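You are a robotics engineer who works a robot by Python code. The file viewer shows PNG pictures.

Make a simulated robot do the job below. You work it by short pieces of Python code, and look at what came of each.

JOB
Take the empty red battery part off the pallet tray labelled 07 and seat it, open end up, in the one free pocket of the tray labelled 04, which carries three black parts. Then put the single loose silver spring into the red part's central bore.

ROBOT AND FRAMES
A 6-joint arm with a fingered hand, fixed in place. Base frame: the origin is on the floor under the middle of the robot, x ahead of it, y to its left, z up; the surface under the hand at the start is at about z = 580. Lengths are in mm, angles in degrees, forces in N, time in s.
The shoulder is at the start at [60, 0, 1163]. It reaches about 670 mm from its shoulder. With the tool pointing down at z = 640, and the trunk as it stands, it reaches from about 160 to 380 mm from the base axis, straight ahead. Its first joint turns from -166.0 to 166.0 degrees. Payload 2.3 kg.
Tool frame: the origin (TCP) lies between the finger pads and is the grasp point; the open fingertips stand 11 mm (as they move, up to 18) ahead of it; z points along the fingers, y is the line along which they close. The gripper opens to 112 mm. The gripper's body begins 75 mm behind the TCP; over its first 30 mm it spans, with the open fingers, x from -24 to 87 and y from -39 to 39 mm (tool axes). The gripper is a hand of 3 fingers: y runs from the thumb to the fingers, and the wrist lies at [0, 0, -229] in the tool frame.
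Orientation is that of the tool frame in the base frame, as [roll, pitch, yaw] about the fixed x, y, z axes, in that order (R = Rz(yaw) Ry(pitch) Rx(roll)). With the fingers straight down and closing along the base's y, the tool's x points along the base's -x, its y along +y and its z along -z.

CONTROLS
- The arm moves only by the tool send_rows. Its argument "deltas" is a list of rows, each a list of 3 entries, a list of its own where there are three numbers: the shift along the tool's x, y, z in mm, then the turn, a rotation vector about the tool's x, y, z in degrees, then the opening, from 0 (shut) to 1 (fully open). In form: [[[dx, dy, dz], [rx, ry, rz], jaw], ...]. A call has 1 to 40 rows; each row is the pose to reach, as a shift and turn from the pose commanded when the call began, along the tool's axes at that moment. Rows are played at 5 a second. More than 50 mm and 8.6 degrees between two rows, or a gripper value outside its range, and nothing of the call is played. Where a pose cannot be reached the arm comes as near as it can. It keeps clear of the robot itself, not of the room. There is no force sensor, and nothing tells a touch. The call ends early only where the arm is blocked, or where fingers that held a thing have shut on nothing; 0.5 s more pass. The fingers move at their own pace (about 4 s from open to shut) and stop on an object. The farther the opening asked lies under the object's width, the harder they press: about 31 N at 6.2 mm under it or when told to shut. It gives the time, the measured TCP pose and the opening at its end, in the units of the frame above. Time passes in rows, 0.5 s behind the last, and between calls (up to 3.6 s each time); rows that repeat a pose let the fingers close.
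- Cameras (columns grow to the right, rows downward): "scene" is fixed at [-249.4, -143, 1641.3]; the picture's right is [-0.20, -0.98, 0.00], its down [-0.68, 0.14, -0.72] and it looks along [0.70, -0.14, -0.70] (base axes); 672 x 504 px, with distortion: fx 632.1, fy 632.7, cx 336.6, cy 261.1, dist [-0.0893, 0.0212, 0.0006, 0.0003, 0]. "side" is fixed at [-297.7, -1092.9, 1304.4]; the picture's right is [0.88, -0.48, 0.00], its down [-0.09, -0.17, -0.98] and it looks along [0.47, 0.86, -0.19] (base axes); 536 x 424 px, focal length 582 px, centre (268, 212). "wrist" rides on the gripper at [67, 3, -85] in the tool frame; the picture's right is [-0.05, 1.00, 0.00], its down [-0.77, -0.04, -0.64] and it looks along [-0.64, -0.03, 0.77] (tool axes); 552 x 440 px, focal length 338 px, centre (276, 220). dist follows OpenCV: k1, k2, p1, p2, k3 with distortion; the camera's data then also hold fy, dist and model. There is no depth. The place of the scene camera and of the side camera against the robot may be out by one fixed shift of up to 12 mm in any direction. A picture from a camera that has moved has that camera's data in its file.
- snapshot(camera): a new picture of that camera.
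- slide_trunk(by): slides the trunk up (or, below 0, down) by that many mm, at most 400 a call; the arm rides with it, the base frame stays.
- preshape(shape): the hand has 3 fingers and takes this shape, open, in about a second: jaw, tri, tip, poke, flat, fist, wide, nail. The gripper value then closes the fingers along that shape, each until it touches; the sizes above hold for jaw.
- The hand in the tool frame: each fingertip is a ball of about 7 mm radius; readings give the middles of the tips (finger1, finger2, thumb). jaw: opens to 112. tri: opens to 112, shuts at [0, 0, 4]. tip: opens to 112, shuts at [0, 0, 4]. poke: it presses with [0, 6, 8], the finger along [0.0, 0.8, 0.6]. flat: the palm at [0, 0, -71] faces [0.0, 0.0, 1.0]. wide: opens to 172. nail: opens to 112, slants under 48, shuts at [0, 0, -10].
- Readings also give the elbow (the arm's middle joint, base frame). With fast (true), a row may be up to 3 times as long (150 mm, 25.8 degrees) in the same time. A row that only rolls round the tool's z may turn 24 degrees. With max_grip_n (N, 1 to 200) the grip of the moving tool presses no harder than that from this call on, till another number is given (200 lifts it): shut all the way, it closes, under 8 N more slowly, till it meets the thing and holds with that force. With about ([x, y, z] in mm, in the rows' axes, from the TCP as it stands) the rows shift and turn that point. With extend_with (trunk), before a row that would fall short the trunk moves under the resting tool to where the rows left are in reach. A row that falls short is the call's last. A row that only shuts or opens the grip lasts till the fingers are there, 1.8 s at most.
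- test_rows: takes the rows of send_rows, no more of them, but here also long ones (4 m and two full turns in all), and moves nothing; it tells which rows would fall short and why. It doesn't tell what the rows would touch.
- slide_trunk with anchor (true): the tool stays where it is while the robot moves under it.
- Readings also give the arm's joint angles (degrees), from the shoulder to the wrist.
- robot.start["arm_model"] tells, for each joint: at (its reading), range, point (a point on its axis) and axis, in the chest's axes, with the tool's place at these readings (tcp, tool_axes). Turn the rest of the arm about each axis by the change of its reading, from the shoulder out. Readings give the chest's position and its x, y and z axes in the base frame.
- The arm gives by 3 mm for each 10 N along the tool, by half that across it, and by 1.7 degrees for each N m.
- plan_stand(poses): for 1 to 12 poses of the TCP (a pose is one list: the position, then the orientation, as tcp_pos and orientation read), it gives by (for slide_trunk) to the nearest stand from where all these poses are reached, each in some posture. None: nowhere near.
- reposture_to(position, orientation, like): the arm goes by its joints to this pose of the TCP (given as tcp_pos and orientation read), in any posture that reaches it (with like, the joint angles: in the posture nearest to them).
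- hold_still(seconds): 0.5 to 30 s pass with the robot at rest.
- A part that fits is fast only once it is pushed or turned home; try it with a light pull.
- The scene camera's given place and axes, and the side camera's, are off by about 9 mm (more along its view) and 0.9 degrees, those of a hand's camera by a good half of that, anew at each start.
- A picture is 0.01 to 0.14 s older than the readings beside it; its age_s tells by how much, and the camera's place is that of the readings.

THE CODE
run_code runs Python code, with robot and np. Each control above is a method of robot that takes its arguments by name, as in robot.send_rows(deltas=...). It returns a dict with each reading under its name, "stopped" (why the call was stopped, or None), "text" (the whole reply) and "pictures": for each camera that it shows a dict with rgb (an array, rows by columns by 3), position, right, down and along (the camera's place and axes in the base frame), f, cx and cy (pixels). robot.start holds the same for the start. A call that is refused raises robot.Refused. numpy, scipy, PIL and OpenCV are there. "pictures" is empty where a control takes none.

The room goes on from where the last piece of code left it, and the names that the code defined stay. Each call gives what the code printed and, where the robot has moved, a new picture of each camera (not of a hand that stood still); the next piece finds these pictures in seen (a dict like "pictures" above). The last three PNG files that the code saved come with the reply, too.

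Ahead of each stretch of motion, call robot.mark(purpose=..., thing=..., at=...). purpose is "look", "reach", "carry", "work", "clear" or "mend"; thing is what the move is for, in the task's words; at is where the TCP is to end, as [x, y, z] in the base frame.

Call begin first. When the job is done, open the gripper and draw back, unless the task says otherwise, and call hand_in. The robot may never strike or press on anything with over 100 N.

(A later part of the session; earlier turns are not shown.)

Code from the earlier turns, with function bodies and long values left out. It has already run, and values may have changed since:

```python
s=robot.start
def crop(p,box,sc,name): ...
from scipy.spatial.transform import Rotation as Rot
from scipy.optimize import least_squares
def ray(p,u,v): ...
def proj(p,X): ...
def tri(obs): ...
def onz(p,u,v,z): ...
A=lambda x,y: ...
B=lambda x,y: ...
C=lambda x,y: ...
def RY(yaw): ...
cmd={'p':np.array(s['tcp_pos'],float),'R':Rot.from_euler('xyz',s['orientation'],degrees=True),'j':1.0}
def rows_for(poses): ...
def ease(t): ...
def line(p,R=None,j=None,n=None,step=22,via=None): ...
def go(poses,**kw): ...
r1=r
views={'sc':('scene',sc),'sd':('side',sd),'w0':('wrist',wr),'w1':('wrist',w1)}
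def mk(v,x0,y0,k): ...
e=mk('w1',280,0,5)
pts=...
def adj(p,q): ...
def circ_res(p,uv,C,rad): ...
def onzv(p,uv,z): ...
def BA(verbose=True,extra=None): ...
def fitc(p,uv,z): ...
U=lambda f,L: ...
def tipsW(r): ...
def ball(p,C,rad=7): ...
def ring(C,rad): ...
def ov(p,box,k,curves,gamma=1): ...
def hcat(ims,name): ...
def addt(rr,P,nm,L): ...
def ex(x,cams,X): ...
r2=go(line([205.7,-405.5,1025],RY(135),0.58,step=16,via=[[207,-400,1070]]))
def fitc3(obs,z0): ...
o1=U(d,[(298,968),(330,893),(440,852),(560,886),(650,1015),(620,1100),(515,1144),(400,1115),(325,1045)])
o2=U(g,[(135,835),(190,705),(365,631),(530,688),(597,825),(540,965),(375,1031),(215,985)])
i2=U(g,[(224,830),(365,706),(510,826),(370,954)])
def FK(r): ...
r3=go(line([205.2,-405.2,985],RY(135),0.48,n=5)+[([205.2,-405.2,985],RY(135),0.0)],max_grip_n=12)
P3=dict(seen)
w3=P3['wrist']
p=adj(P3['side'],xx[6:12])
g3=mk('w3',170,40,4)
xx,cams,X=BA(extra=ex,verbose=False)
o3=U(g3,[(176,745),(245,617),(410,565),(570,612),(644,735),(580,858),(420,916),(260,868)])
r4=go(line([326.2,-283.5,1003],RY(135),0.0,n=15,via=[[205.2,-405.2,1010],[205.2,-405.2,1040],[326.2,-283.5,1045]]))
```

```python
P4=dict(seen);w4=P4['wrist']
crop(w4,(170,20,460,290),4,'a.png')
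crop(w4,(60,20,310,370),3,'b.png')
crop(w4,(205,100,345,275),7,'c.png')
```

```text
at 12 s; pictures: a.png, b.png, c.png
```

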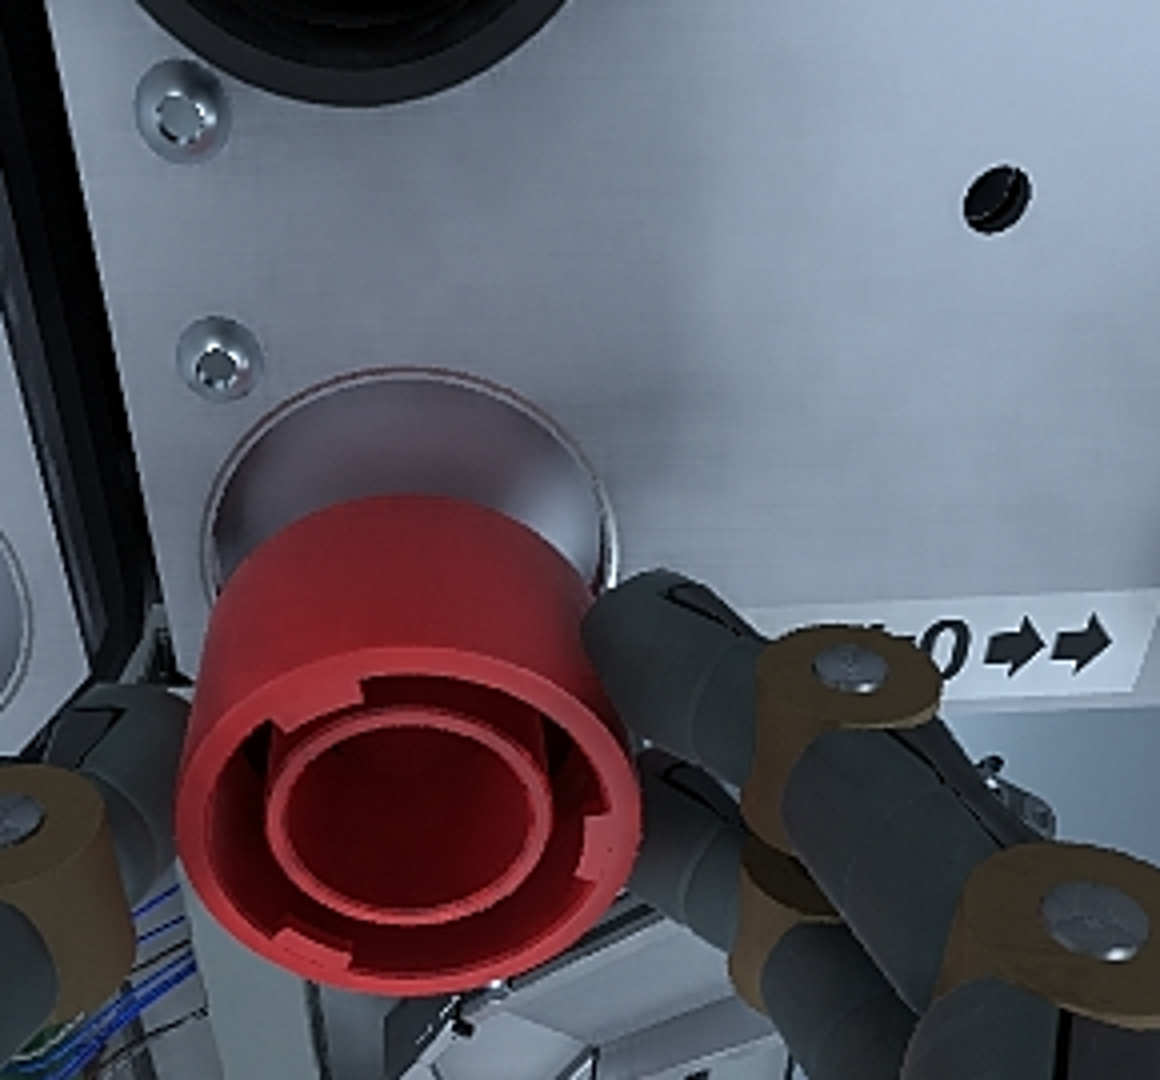

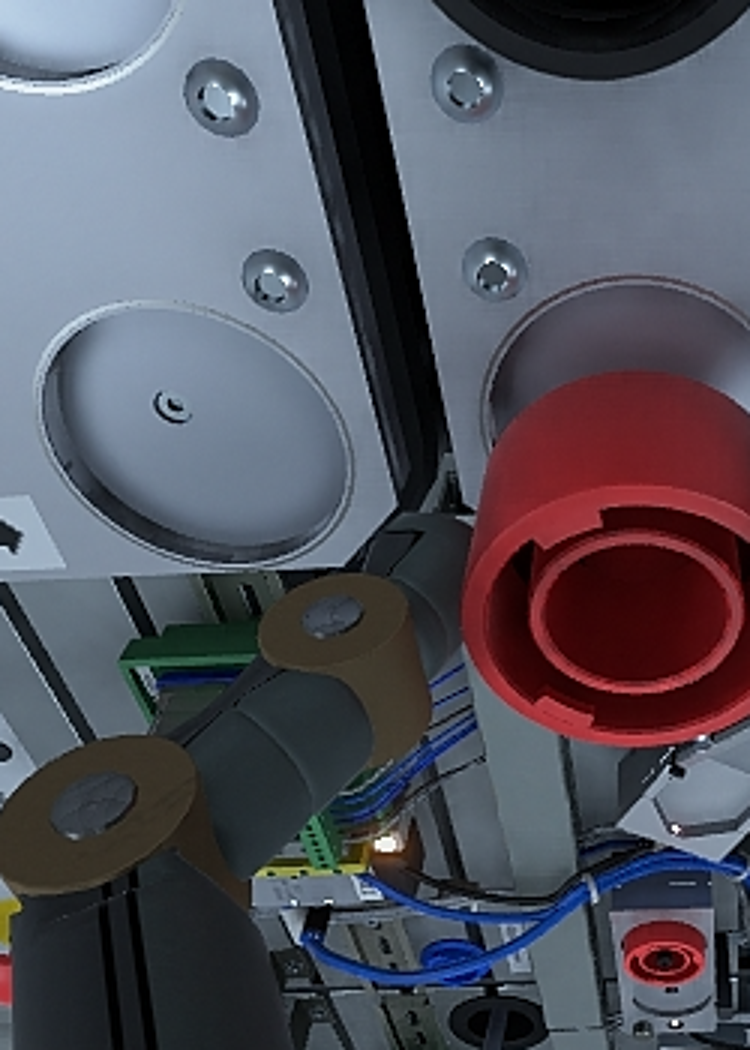

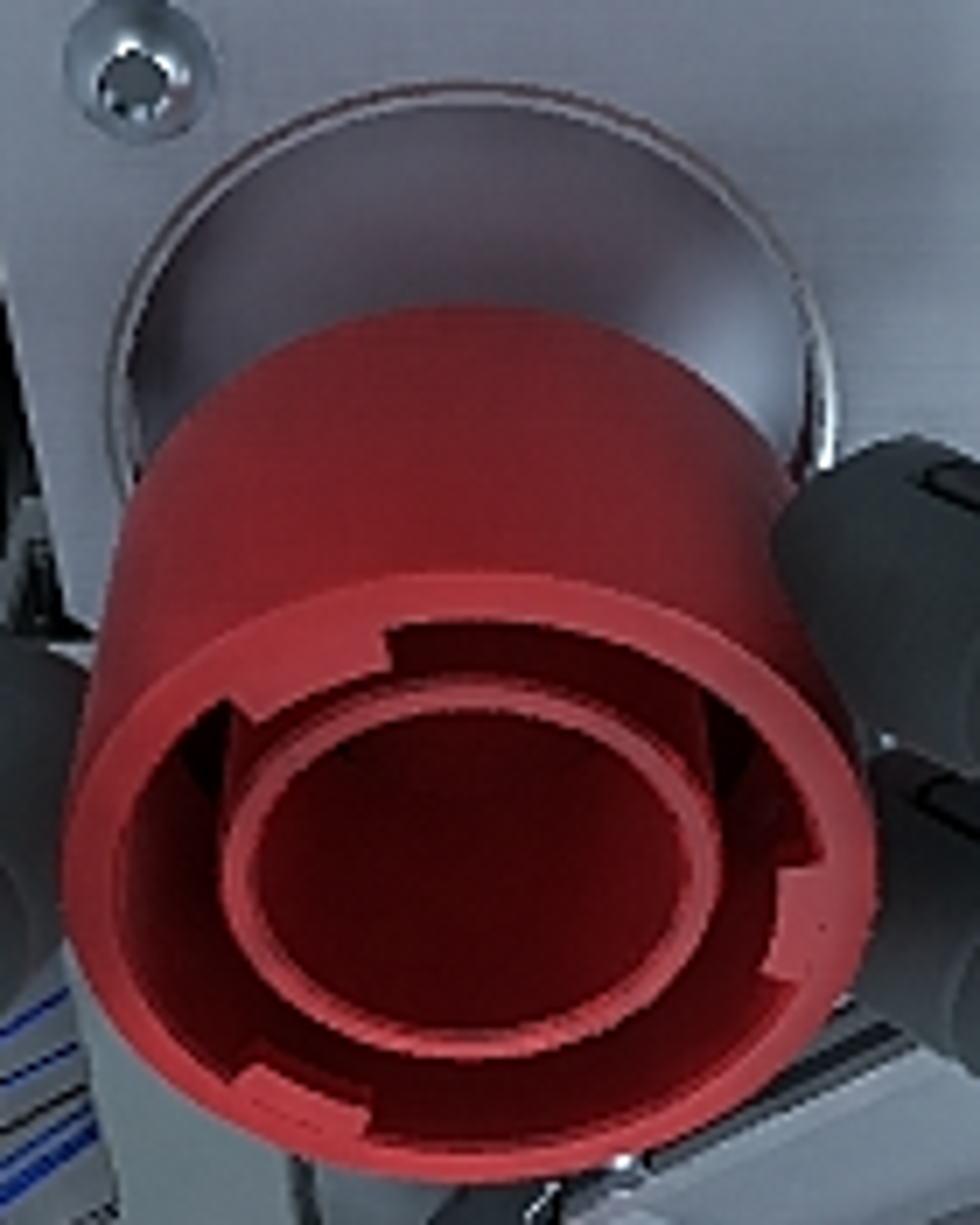

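```python
views['w4']=('wrist',w4);g4=mk('w4',170,20,4);h4=mk('w4',60,20,3);k4=mk('w4',205,100,7)
pts['hole04'].append(g4(997,200));pts['s04a'].append(g4(220,359));pts['s04b'].append(g4(183,111));pts['s07a'].append(h4(275,280));pts['s07b'].append(h4(221,97));pts['s_pk'].append(h4(173,406));pts['red2'].append(h4(665,962))
xx,cams,X=BA(extra=ex)
o4=U(k4,[(61,880),(185,660),(470,572),(745,652),(880,860),(770,1078),(480,1183),(205,1098)])
b4=U(k4,[(170,425),(300,337),(460,303),(620,330),(740,410)])
p4=U(k4,[(108,430),(200,195),(330,110),(470,82),(620,108),(750,195),(842,400)])
print('pocket',fitc(cams['w4'],p4,X['hole04'][2]))
for z in(1007,1008,1009,1010):print('top',z,fitc(cams['w4'],o4,z))
for z in(982,983,984,985,986):print('bot',z,fitc(cams['w4'],b4,z))
p3=U(g3,[(170,580),(240,465),(390,408),(520,441),(595,505)])
print('w3 pocket',fitc(cams['w3'],p3,X['hole07'][2]))
print('top before',fitc3([('w1',o1),('w2',o2)],990))
for z in(988,989,990):print(z,fitc(cams['w3'],o3,z))
print(cams['w4']['position']-cams['w3']['position'])
print('floor',[ (z,fitc(cams['w4'],U(h4,[(62,400),(95,478),(160,528),(240,548),(300,535)]),z)) for z in (963,964,965,966)],fitc(cams['w4'],U(h4,[(35,400),(150,300),(300,360),(355,470),(240,568),(90,510)]),X['hole04'][2]))
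```

```text
cost 21.758979599605894 
 [[ -4.17  -0.81 -22.74   0.14   0.18  -0.21]
 [  6.47  -3.72  -6.7   -0.75   0.06   0.34]
 [  0.91  -0.91 -11.14   0.08   0.26  -0.  ]] 
sd wrist [0.56 0.58 0.82 0.17 0.14 0.11]
[[-0.38 -0.02  0.14  0.   -0.02 -0.02]
 [ 0.   -0.31 -0.48  0.01 -0.02  0.01]
 [ 0.72  0.21 -0.02 -0.04  0.06  0.02]
 [-0.    0.18  0.09 -0.01  0.   -0.01]
 [-0.21 -0.1   0.11  0.04 -0.01 -0.01]]
hole04 [ 340.34 -220.58  969.52] [0.77 0.6  0.9 ] [0.2, 0.0, 0.1, 0.1, 0.1]
hole07 [ 218.97 -342.17  969.55] [0.64 0.59 0.9 ] [0.1, 0.1, 0.1, 0.0, 0.0]
s04a [ 297.68 -278.41  969.92] [0.7  0.59 0.93] [0.2, 0.1, 0.2, 0.1]
s04b [ 282.44 -263.23  969.79] [0.69 0.56 1.03] [0.2, 0.2, 0.1]
s07a [ 277.67 -298.43  969.85] [0.68 0.6  1.02] [0.1, 0.1, 0.1]
s07b [ 262.38 -283.24  969.89] [0.66 0.56 1.  ] [0.2, 0.1, 0.0]
s07c [ 176.17 -400.04  969.98] [0.64 0.7  0.94] [0.1, 0.1, 0.2, 0.1, 0.2]
s07d [ 160.95 -384.79  969.97] [0.62 0.66 0.92] [0.0, 0.2, 0.1, 0.2, 0.2]
s04c [ 398.79 -176.88  969.95] [1.02 0.74 0.96] [0.1, 0.0]
blkFar [ 402.46 -206.3   987.99] [1.28 0.96 1.63] [0.4, 0.7, 0.3]
blkNear [ 354.17 -157.62  988.  ] [1.11 0.82 1.6 ] [0.2, 0.3, 0.2]
blk3 [ 277.12 -234.65  988.92] [1.08 0.66 1.64] [0.3, 0.2, 0.1]
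red2 [ 589.09 -558.95  821.86] [2.85 2.64 2.73] [0.1, 0.5, 0.7, 0.7, 0.6]
s_pk [ 275.94 -328.    964.4 ] [0.69 0.63 0.94] [0.2, 0.1, 0.2]
s_lab1 [ 231.03 -389.64  967.93] [0.78 0.77 1.33] [0.1, 0.1]
pocket (array([ 326.69, -283.44,   22.22]), 0.07)
top 1007 (array([ 330.14, -287.3 ,   19.96]), 0.24)
top 1008 (array([ 329.56, -286.66,   19.74]), 0.24)
top 1009 (array([ 328.99, -286.01,   19.52]), 0.23)
top 1010 (array([ 328.42, -285.36,   19.3 ]), 0.23)
bot 982 (array([ 330.22, -288.18,   21.18]), 0.09)
bot 983 (array([ 329.78, -287.67,   20.99]), 0.08)
bot 984 (array([ 329.33, -287.16,   20.81]), 0.08)
bot 985 (array([ 328.88, -286.64,   20.62]), 0.08)
bot 986 (array([ 328.44, -286.13,   20.44]), 0.08)
w3 pocket (array([ 204.98, -405.15,   21.97]), 0.15)
top before (array([ 205.27, -405.48,  988.8 ,   19.95]), np.float64(0.2801210881943198))
988 (array([ 207.14, -405.62,   19.97]), 0.22)
989 (array([ 206.56, -404.97,   19.75]), 0.21)
990 (array([ 205.99, -404.32,   19.53]), 0.21)
[122.91 118.61  19.41]
floor [(963, (array([ 282.15, -330.67,   20.46]), 0.02)), (964, (array([ 282.13, -329.91,   20.31]), 0.02)), (965, (array([ 282.1 , -329.15,   20.15]), 0.02)), (966, (array([ 282.08, -328.39,   20.  ]), 0.02))] (array([ 281.79, -327.95,   21.98]), 0.11)
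at 12 s; pictures: none, as the robot has not moved
```

```python
from scipy.spatial import cKDTree
def c3(C,n,rad,N=720):
    n=n/np.linalg.norm(n);a_=np.cross(n,[0,1,0]);a_/=np.linalg.norm(a_);b_=np.cross(n,a_);t=np.linspace(0,2*np.pi,N)
    return C+rad*(np.outer(np.cos(t),a_)+np.outer(np.sin(t),b_))
def cres(p,uv,C,n,rad):
    q=proj(p,c3(C,n,rad));uv=np.array(uv);_,i=cKDTree(q[:-1]).query(uv);T=q[i+1]-q[i];T/=np.linalg.norm(T,axis=1)[:,None];D=uv-q[i]
    return D[:,0]*T[:,1]-D[:,1]*T[:,0]
i4=U(k4,[(222,870),(470,682),(722,865),(475,1060)])
def fitcyl(p,o,i,bt,C0,H=None):
    def f(q):
        n=np.array([q[3],q[4],1]);n/=np.linalg.norm(n)
        return np.r_[cres(p,o,q[:3],n,19.95),cres(p,i,q[:3]-2*n,n,12.5),cres(p,bt,q[:3]-q[5]*n,n,19.95) if bt else [],(q[5]-22.5)/(2 if H is None else .01)]
    S=least_squares(f,[*C0,0,0,22.5]);q=S.x;n=np.array([q[3],q[4],1]);n/=np.linalg.norm(n)
    print('top',q[:3],'tilt',np.degrees(q[3:5]),'H',round(q[5],1),'bottom',q[:3]-q[5]*n,'rms',np.std(S.fun).round(2))
fitcyl(cams['w4'],o4,i4,b4,[329.8,-286.9,1007.5])
fitcyl(cams['w4'],o4,i4,b4,[329.8,-286.9,1007.5],1)
fitcyl(cams['w2'],o2,i2,None,[205,-405,989])
```

```text
top [ 329.25 -286.34 1008.64] tilt [ 2.09 -0.89] H 24.1 bottom [ 328.37 -285.96  984.55] rms 0.48
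top [ 328.68 -285.7  1009.61] tilt [ 2.82 -1.85] H 22.5 bottom [ 327.57 -284.97  987.15] rms 0.65
top [ 205.03 -405.17  989.62] tilt [1.41 0.22] H 22.5 bottom [ 204.48 -405.25  967.13] rms 0.13
at 12 s; pictures: none, as the robot has not moved
```

```python
robot.mark(purpose="carry",thing="red battery part into the free pocket of tray 04",at=[325.5,-283.2,983.5])
p=cmd['p'].copy();dxy=np.array([-2.0,2.6,0])
r5=go([(p+dxy*.6+[0,0,-3],RY(135),0),(p+dxy+[0,0,-8],RY(135),0),(p+dxy+[0,0,-13],RY(135),0),(p+dxy+[0,0,-17],RY(135),0),(p+dxy+[0,0,-19.8],RY(135),0)])
```

```text
time: 13.0
tcp_pos: [327.2, -280.0, 983.7]
orientation: [179.9, 0.0, 134.6]
gripper_width: 32.6
shape: jaw
fingertips: [[10.0, 21.8, 4.3], [-10.1, 23.0, 4.1], [-0.1, -24.1, 4.0]]
joint angles: [46.6, 48.1, 0.0, 71.9, -19.3, 70.6, -110.8]
elbow: [192.0, -136.6, 1295.7]
joints allow a turn about the tool's z of: [280.0, -60.0]
trunk travel left (down, up): [-518.0, 72.0]
chest position: [-1.4, -0.4, 1163.5]
chest axes: [[1.0, 0.0, 0.0011], [0.0, 1.0, -0.0004], [-0.0011, 0.0004, 1.0]]
stopped None cmd [ 324.2 -280.9  983.2]
at 13 s; pictures: scene, wrist, side
```

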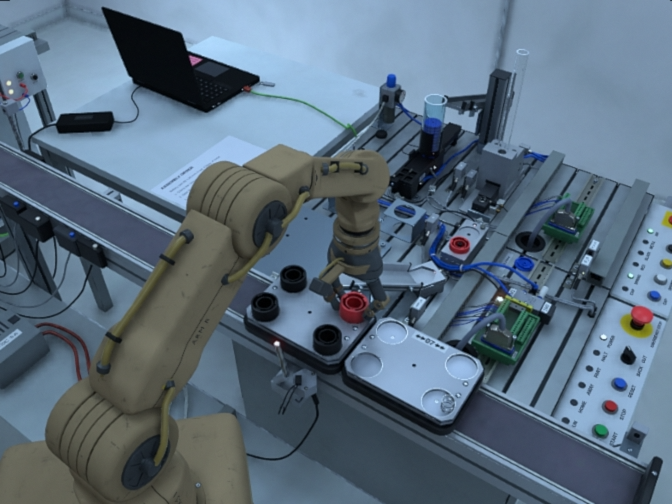

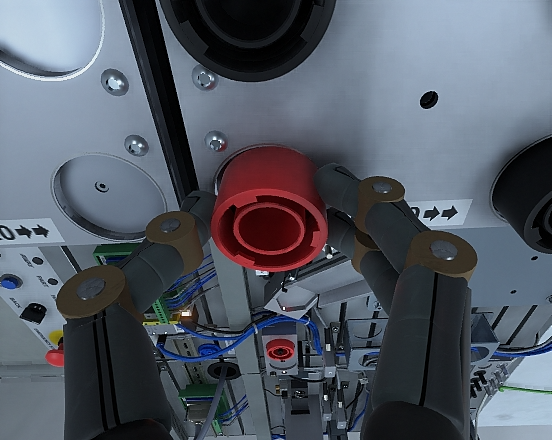

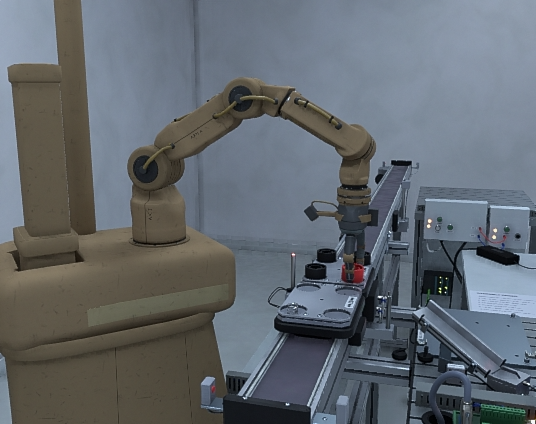

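```python
P5=dict(seen);w5=P5['wrist']
crop(w5,(90,40,460,290),3,'a.png')
crop(w5,(200,120,345,280),7,'b.png')
crop(P5['side'],(295,235,385,315),11,'c.png')
```

```text
at 13 s; pictures: a.png, b.png, c.png
```

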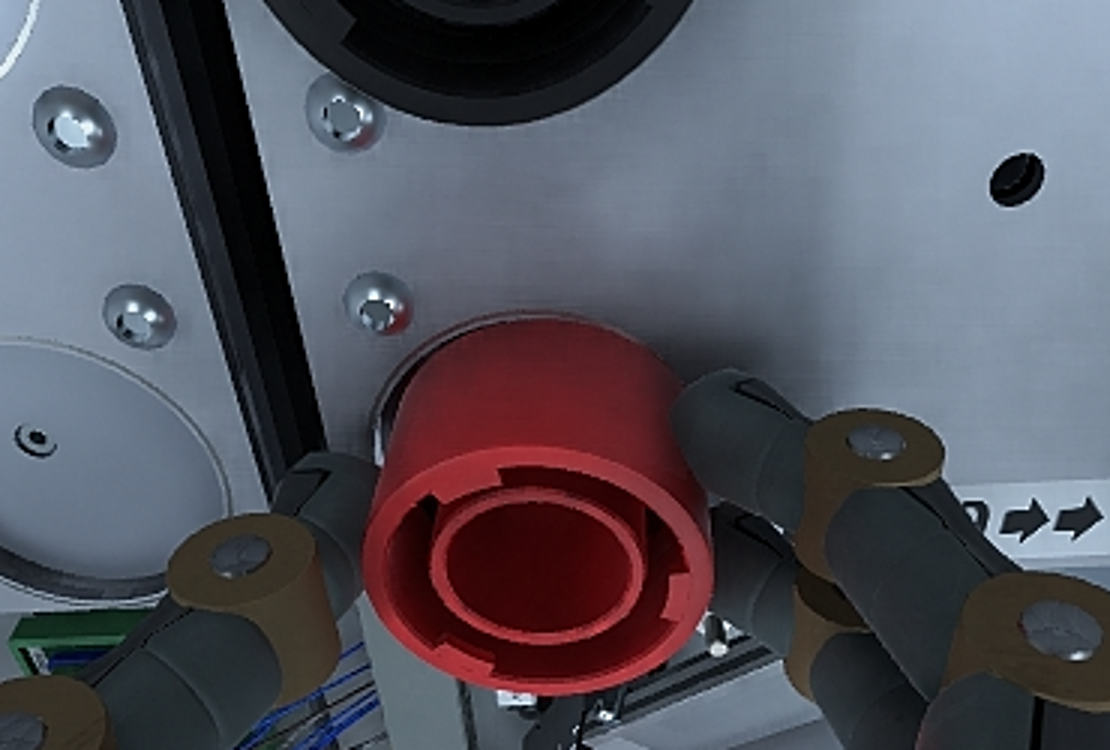

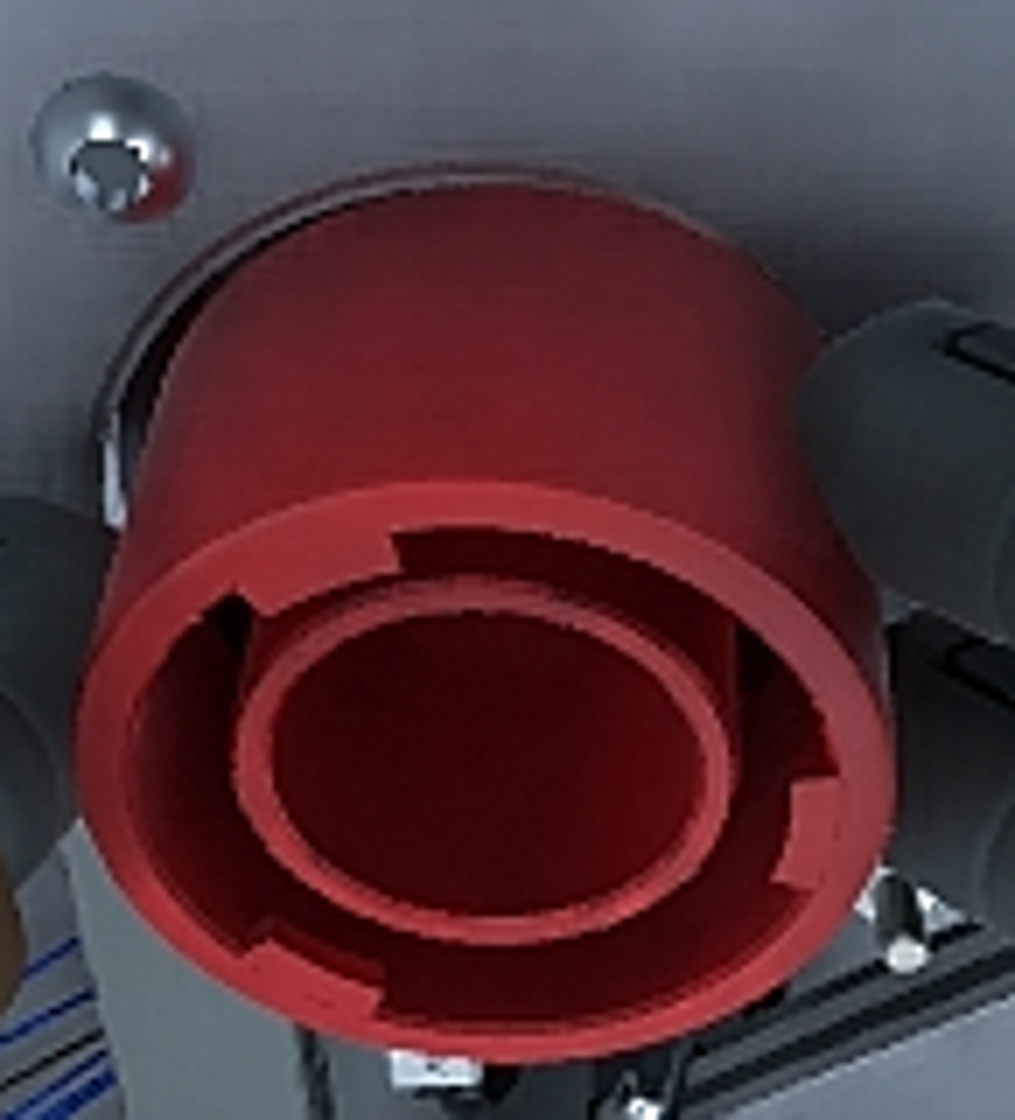

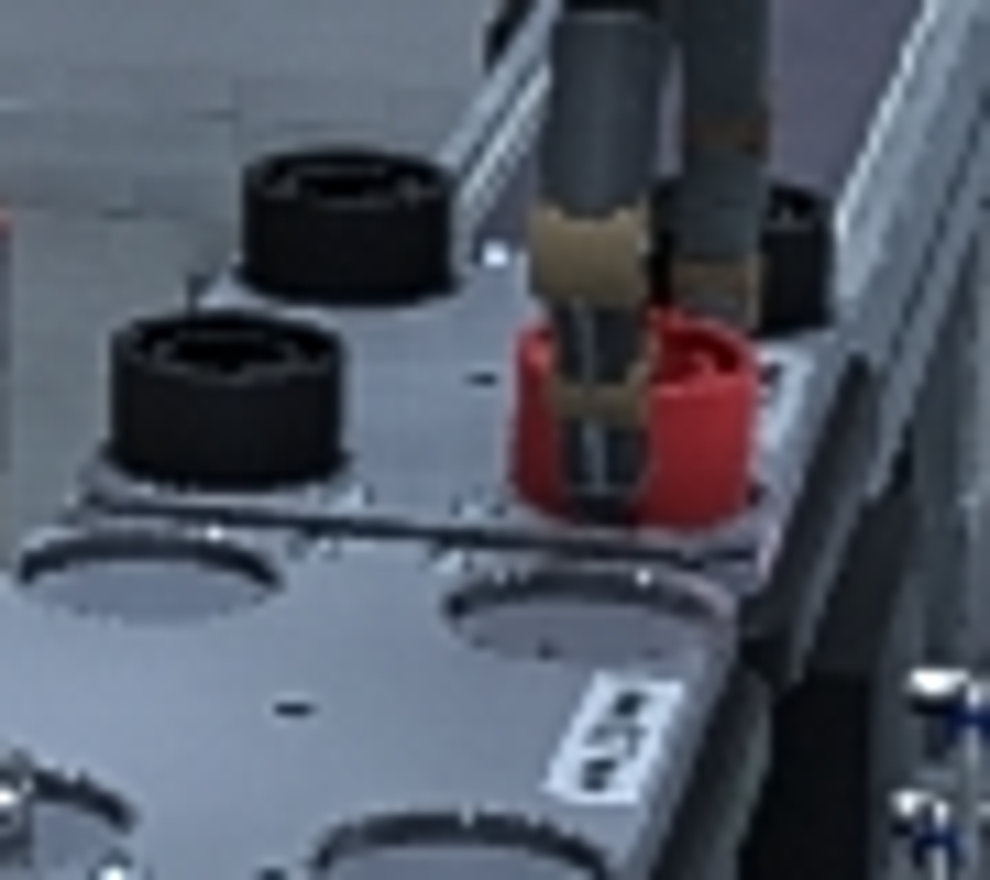

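```python
views['w5']=('wrist',w5);g5=mk('w5',90,40,3);k5=mk('w5',200,120,7)
for n,q in dict(hole04=(1017,179),s04a=(378,303),s04b=(344,112),s07a=(139,316),s07b=(75,126),s_pk=(36,440)).items():pts[n].append(g5(*q))
xx,cams,X=BA(extra=ex,verbose=False);print(xx[12:54].reshape(-1,6),X['hole04'])
o5=U(k5,[(77,745),(200,560),(460,480),(740,555),(896,775),(780,988),(510,1064),(220,980)])
i5=U(k5,[(234,750),(475,581),(737,770),(495,946)])
fitcyl(cams['w5'],o5,i5,None,[329,-283,990])
print('pocket',fitc(cams['w5'],U(k5,[(88,440),(200,255),(330,183),(470,162),(620,186),(740,245)]),X['hole04'][2]))
def tcp_from(v,r):
    i=[k for k,t in views.items() if t[0]=='wrist'].index(v)
    R=Rot.from_euler('xyz',r['orientation'],degrees=True);p=adj(views[v][1],xx[12:18]);M=np.array([p['right'],p['down'],p['along']])
    loc=M@(np.array(r['tcp_pos'])-p['position']);c_=cams[v]
    return c_['position']+np.array([c_['right'],c_['down'],c_['along']]).T@loc
for v,rr in zip(['w0','w1','w2','w3','w4','w5'],[s,r1,r2,r3,r4,r5]):print(v,tcp_from(v,rr),rr['tcp_pos'],FK(rr))
```

```text
[[  0.94  -1.   -11.16   0.04   0.23   0.02]
 [ -0.37  -0.01   0.13   0.    -0.02  -0.02]
 [  0.04  -0.3   -0.47   0.01  -0.01   0.01]
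 [  0.71   0.24  -0.02  -0.05   0.06   0.03]
 [ -0.01   0.23   0.11  -0.01   0.    -0.01]
 [ -0.22  -0.07   0.29   0.03   0.01  -0.02]
 [ -0.02  -0.12  -0.2    0.01  -0.03   0.01]] [ 340.42 -220.69  969.52]
top [ 327.47 -284.05  992.19] tilt [ 0.09 -4.24] H 22.5 bottom [ 327.43 -282.39  969.76] rms 0.3
pocket (array([ 326.32, -283.52,   21.99]), 0.05)
w0 [ 327.76  -91.62 1177.89] [327.7, -91.2, 1178.0] [ 328.07  -94.03 1177.55]
w1 [ 223.03 -318.79 1096.96] [223.4, -319.2, 1096.8] [ 224.11 -319.8  1095.53]
w2 [ 203.89 -404.52 1023.93] [203.1, -404.9, 1023.7] [ 204.53 -405.8  1022.83]
w3 [ 206.08 -405.4   982.88] [205.9, -405.2, 982.8] [ 205.99 -404.87  983.02]
w4 [ 327.41 -285.99 1003.19] [327.5, -285.8, 1003.5] [ 328.54 -287.01 1002.54]
w5 [ 326.98 -279.87  983.76] [327.2, -280.0, 983.7] [ 326.93 -282.74  984.76]
at 13 s; pictures: none, as the robot has not moved
```

```python
robot.mark(purpose="carry",thing="seat the red battery part in the free pocket of tray 04",at=[325.7,-282.2,982.5])
p=cmd['p'].copy()
r6=go([(p+[-1.0,-1.5,0],RY(135),0),(p+[-1.4,-2.1,-1.2],RY(135),0)])
w6=robot.snapshot(camera='wrist')['pictures']['wrist']
crop(w6,(90,40,460,290),3,'a.png')
crop(w6,(200,120,345,280),7,'b.png')
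```

```text
time: 13.5
tcp_pos: [325.1, -282.8, 983.8]
orientation: [179.7, 0.1, 134.5]
gripper_width: 32.6
shape: jaw
fingertips: [[10.0, 21.8, 4.3], [-9.7, 23.7, 4.0], [-0.4, -23.2, 2.6]]
joint angles: [47.0, 48.2, 0.0, 72.0, -19.1, 70.4, -111.2]
elbow: [187.9, -137.5, 1293.5]
joints allow a turn about the tool's z of: [280.0, -60.0]
trunk travel left (down, up): [-518.0, 72.0]
chest position: [1.1, 0.2, 1162.8]
chest axes: [[1.0, 0.0001, 0.0001], [-0.0001, 1.0, -0.0005], [-0.0001, 0.0005, 1.0]]
stopped None cmd [ 322.8 -283.   982. ]
at 13 s; pictures: scene, wrist, side, a.png, b.png
```

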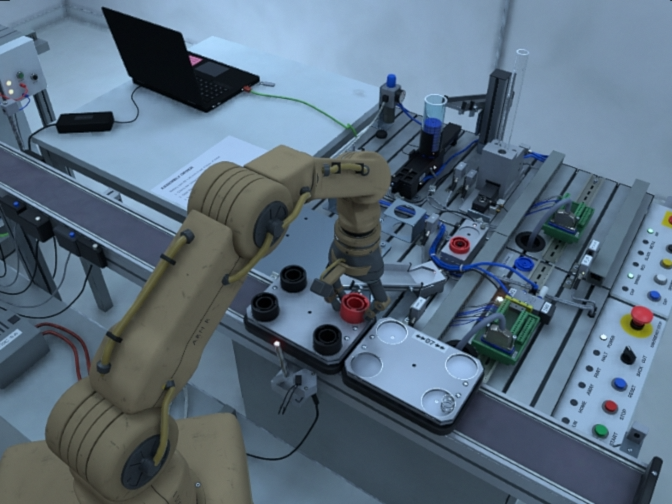

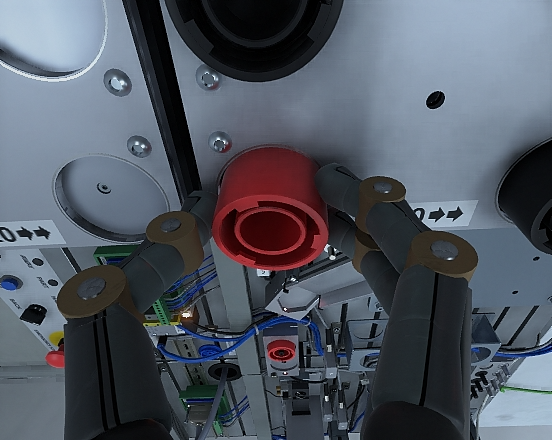

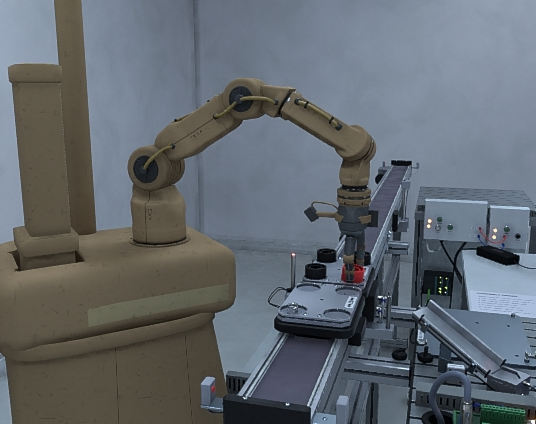

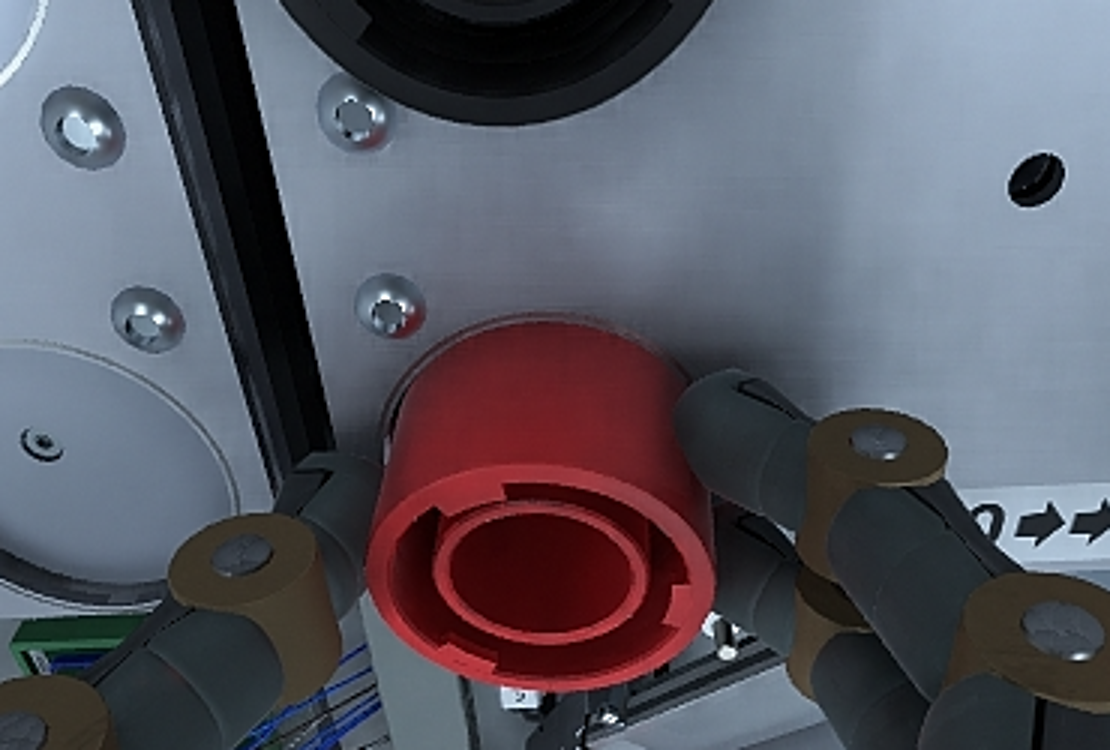

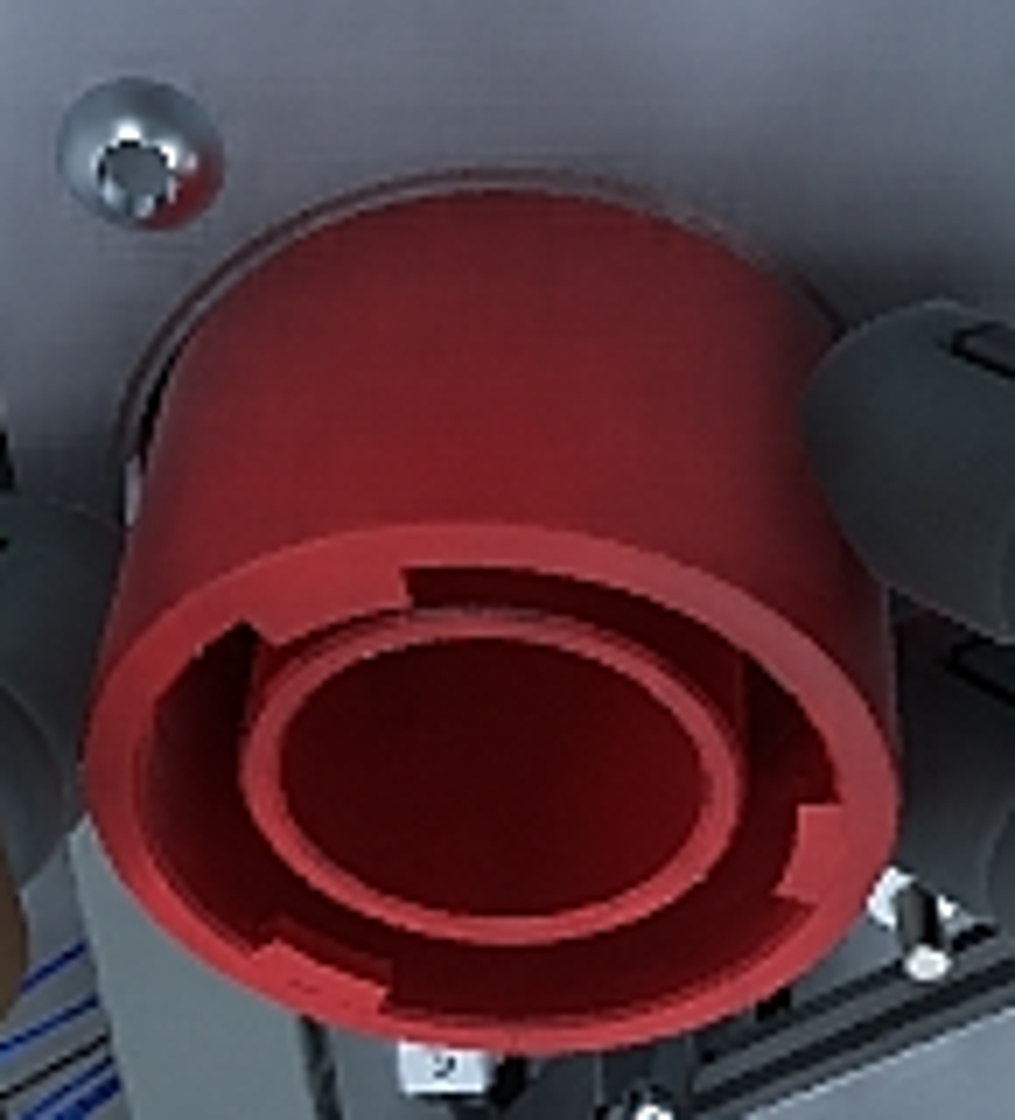

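```python
views['w6']=('wrist',w6);g6=mk('w6',90,40,3);k6=mk('w6',200,120,7)
for n,q in dict(hole04=(1036,179),s04a=(390,305),s04b=(356,112),s07a=(148,319),s07b=(83,127),s_pk=(42,444)).items():pts[n].append(g6(*q))
xx,cams,X=BA(extra=ex,verbose=False);print(xx[12:60].reshape(-1,6),X['hole04'])
o6=U(k6,[(84,760),(205,595),(465,521),(745,595),(901,790),(785,990),(520,1056),(225,980)])
i6=U(k6,[(243,770),(480,612),(743,790),(505,946)])
fitcyl(cams['w6'],o6,i6,None,[329,-283,990])
b6=U(k6,[(240,285),(350,215),(490,190),(640,215),(740,272)])
fitcyl(cams['w6'],o6,i6,b6,[329,-283,990])
print('pocket',fitc(cams['w6'],U(k6,[(110,445),(225,262),(350,190),(495,167),(640,190),(780,262)]),X['hole04'][2]))
print(tcp_from('w6',r6),FK(r6))
crop(seen['side'],(325,245,380,290),16,'a.png');crop(seen['scene'],(325,280,385,335),14,'b.png')
ov(w6,(205,135,335,200),9,[],.55).save('c.png')
```

```text
[[  1.05  -1.02 -11.21   0.06   0.21   0.02]
 [ -0.43   0.     0.11   0.01  -0.03  -0.02]
 [ -0.02  -0.29  -0.43   0.01  -0.02   0.  ]
 [  0.69   0.26  -0.06  -0.05   0.06   0.03]
 [ -0.04   0.26   0.06  -0.01   0.    -0.01]
 [ -0.43  -0.02   0.15   0.03   0.    -0.03]
 [ -0.23  -0.07  -0.36   0.01  -0.04   0.01]
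 [  0.63  -0.16   0.38   0.01   0.03   0.01]] [ 340.22 -220.71  969.69]
top [ 327.23 -285.91  991.28] tilt [ 2.8  -7.61] H 22.5 bottom [ 326.14 -282.95  969.  ] rms 0.29
top [ 327.17 -285.88  991.33] tilt [ 3.13 -7.39] H 24.4 bottom [ 325.85 -282.77  967.21] rms 0.48
pocket (array([ 325.9 , -283.64,   21.87]), 0.07)
[ 325.69 -282.41  983.4 ] [ 325.16 -284.14  983.74]
at 13 s; pictures: a.png, b.png, c.png
```

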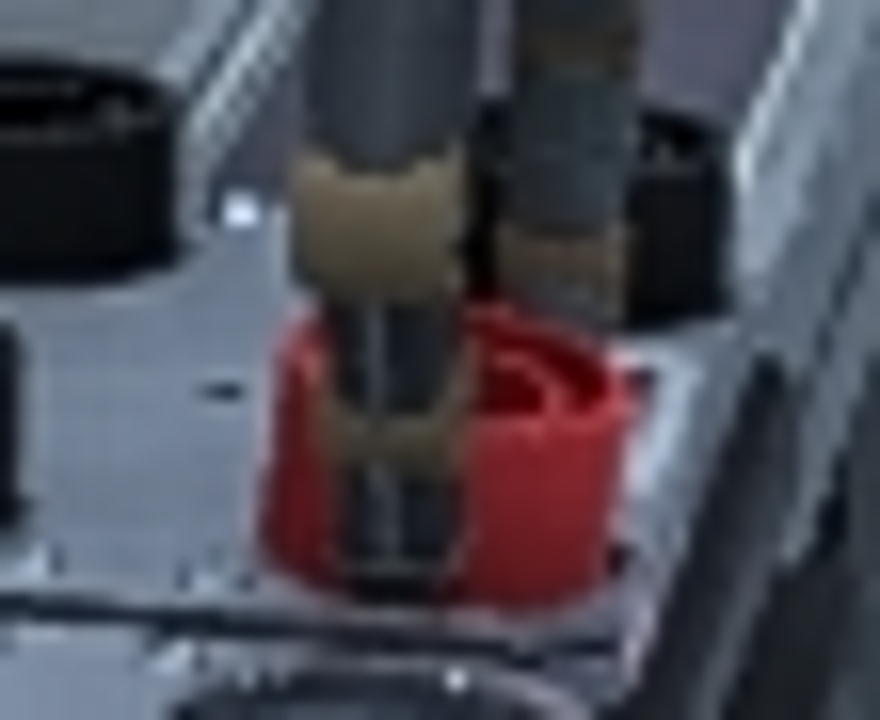

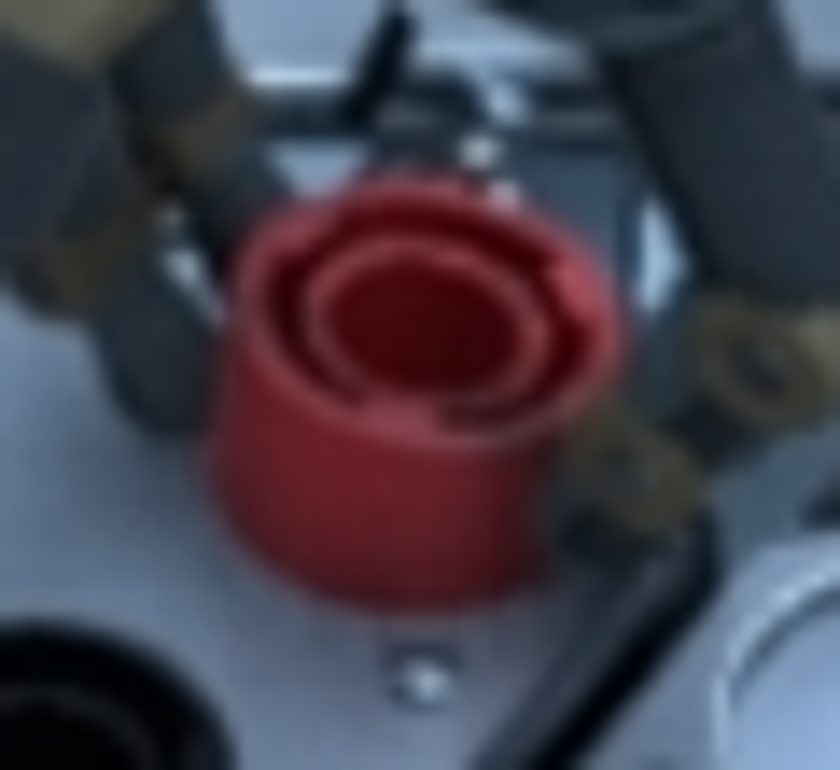

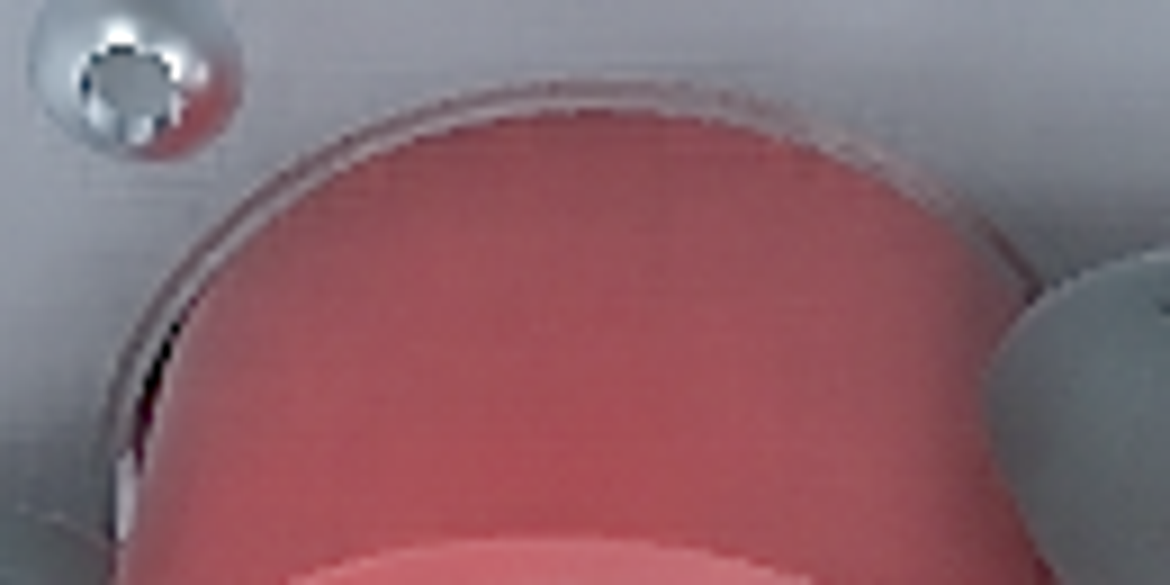

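```python
robot.mark(purpose="mend",thing="red battery part caught on the pocket's rim",at=[325.2,-282,984.5])
p=cmd['p'].copy();rv=np.array([-0.129,-0.055,0])*0.7;piv=np.array([0,0,-16.])
def tp(dp,k):
    Q=Rot.from_rotvec(rv*k);return (p+dp+piv-Q.apply(piv),Q*RY(135),0)
r7=go([tp([0.4,-0.4,2.8],0),tp([0.9,-1.0,3.0],0.1),tp([0.9,-1.0,2.8],0.6),tp([0.9,-1.0,2.2],1)])
w7=robot.snapshot(camera='wrist')['pictures']['wrist']
crop(w7,(90,40,460,290),3,'a.png')
crop(w7,(200,120,345,280),7,'b.png')
```

```text
time: 15.1
tcp_pos: [324.0, -282.2, 983.8]
orientation: [-178.3, 5.1, 135.0]
gripper_width: 32.5
shape: jaw
fingertips: [[10.3, 22.9, 4.0], [-9.7, 23.7, 4.0], [-0.4, -23.2, 2.6]]
joint angles: [46.0, 43.2, 0.0, 82.3, -17.5, 57.7, -105.2]
elbow: [181.9, -129.9, 1309.9]
joints allow a turn about the tool's z of: [270.0, -60.0]
trunk travel left (down, up): [-518.0, 72.0]
chest position: [0.6, 0.1, 1162.8]
chest axes: [[1.0, 0.0, 0.0005], [0.0, 1.0, -0.0005], [-0.0005, 0.0005, 1.0]]
stopped None cmd [ 323.08 -282.56  984.12]
at 15 s; pictures: scene, wrist, side, a.png, b.png
```

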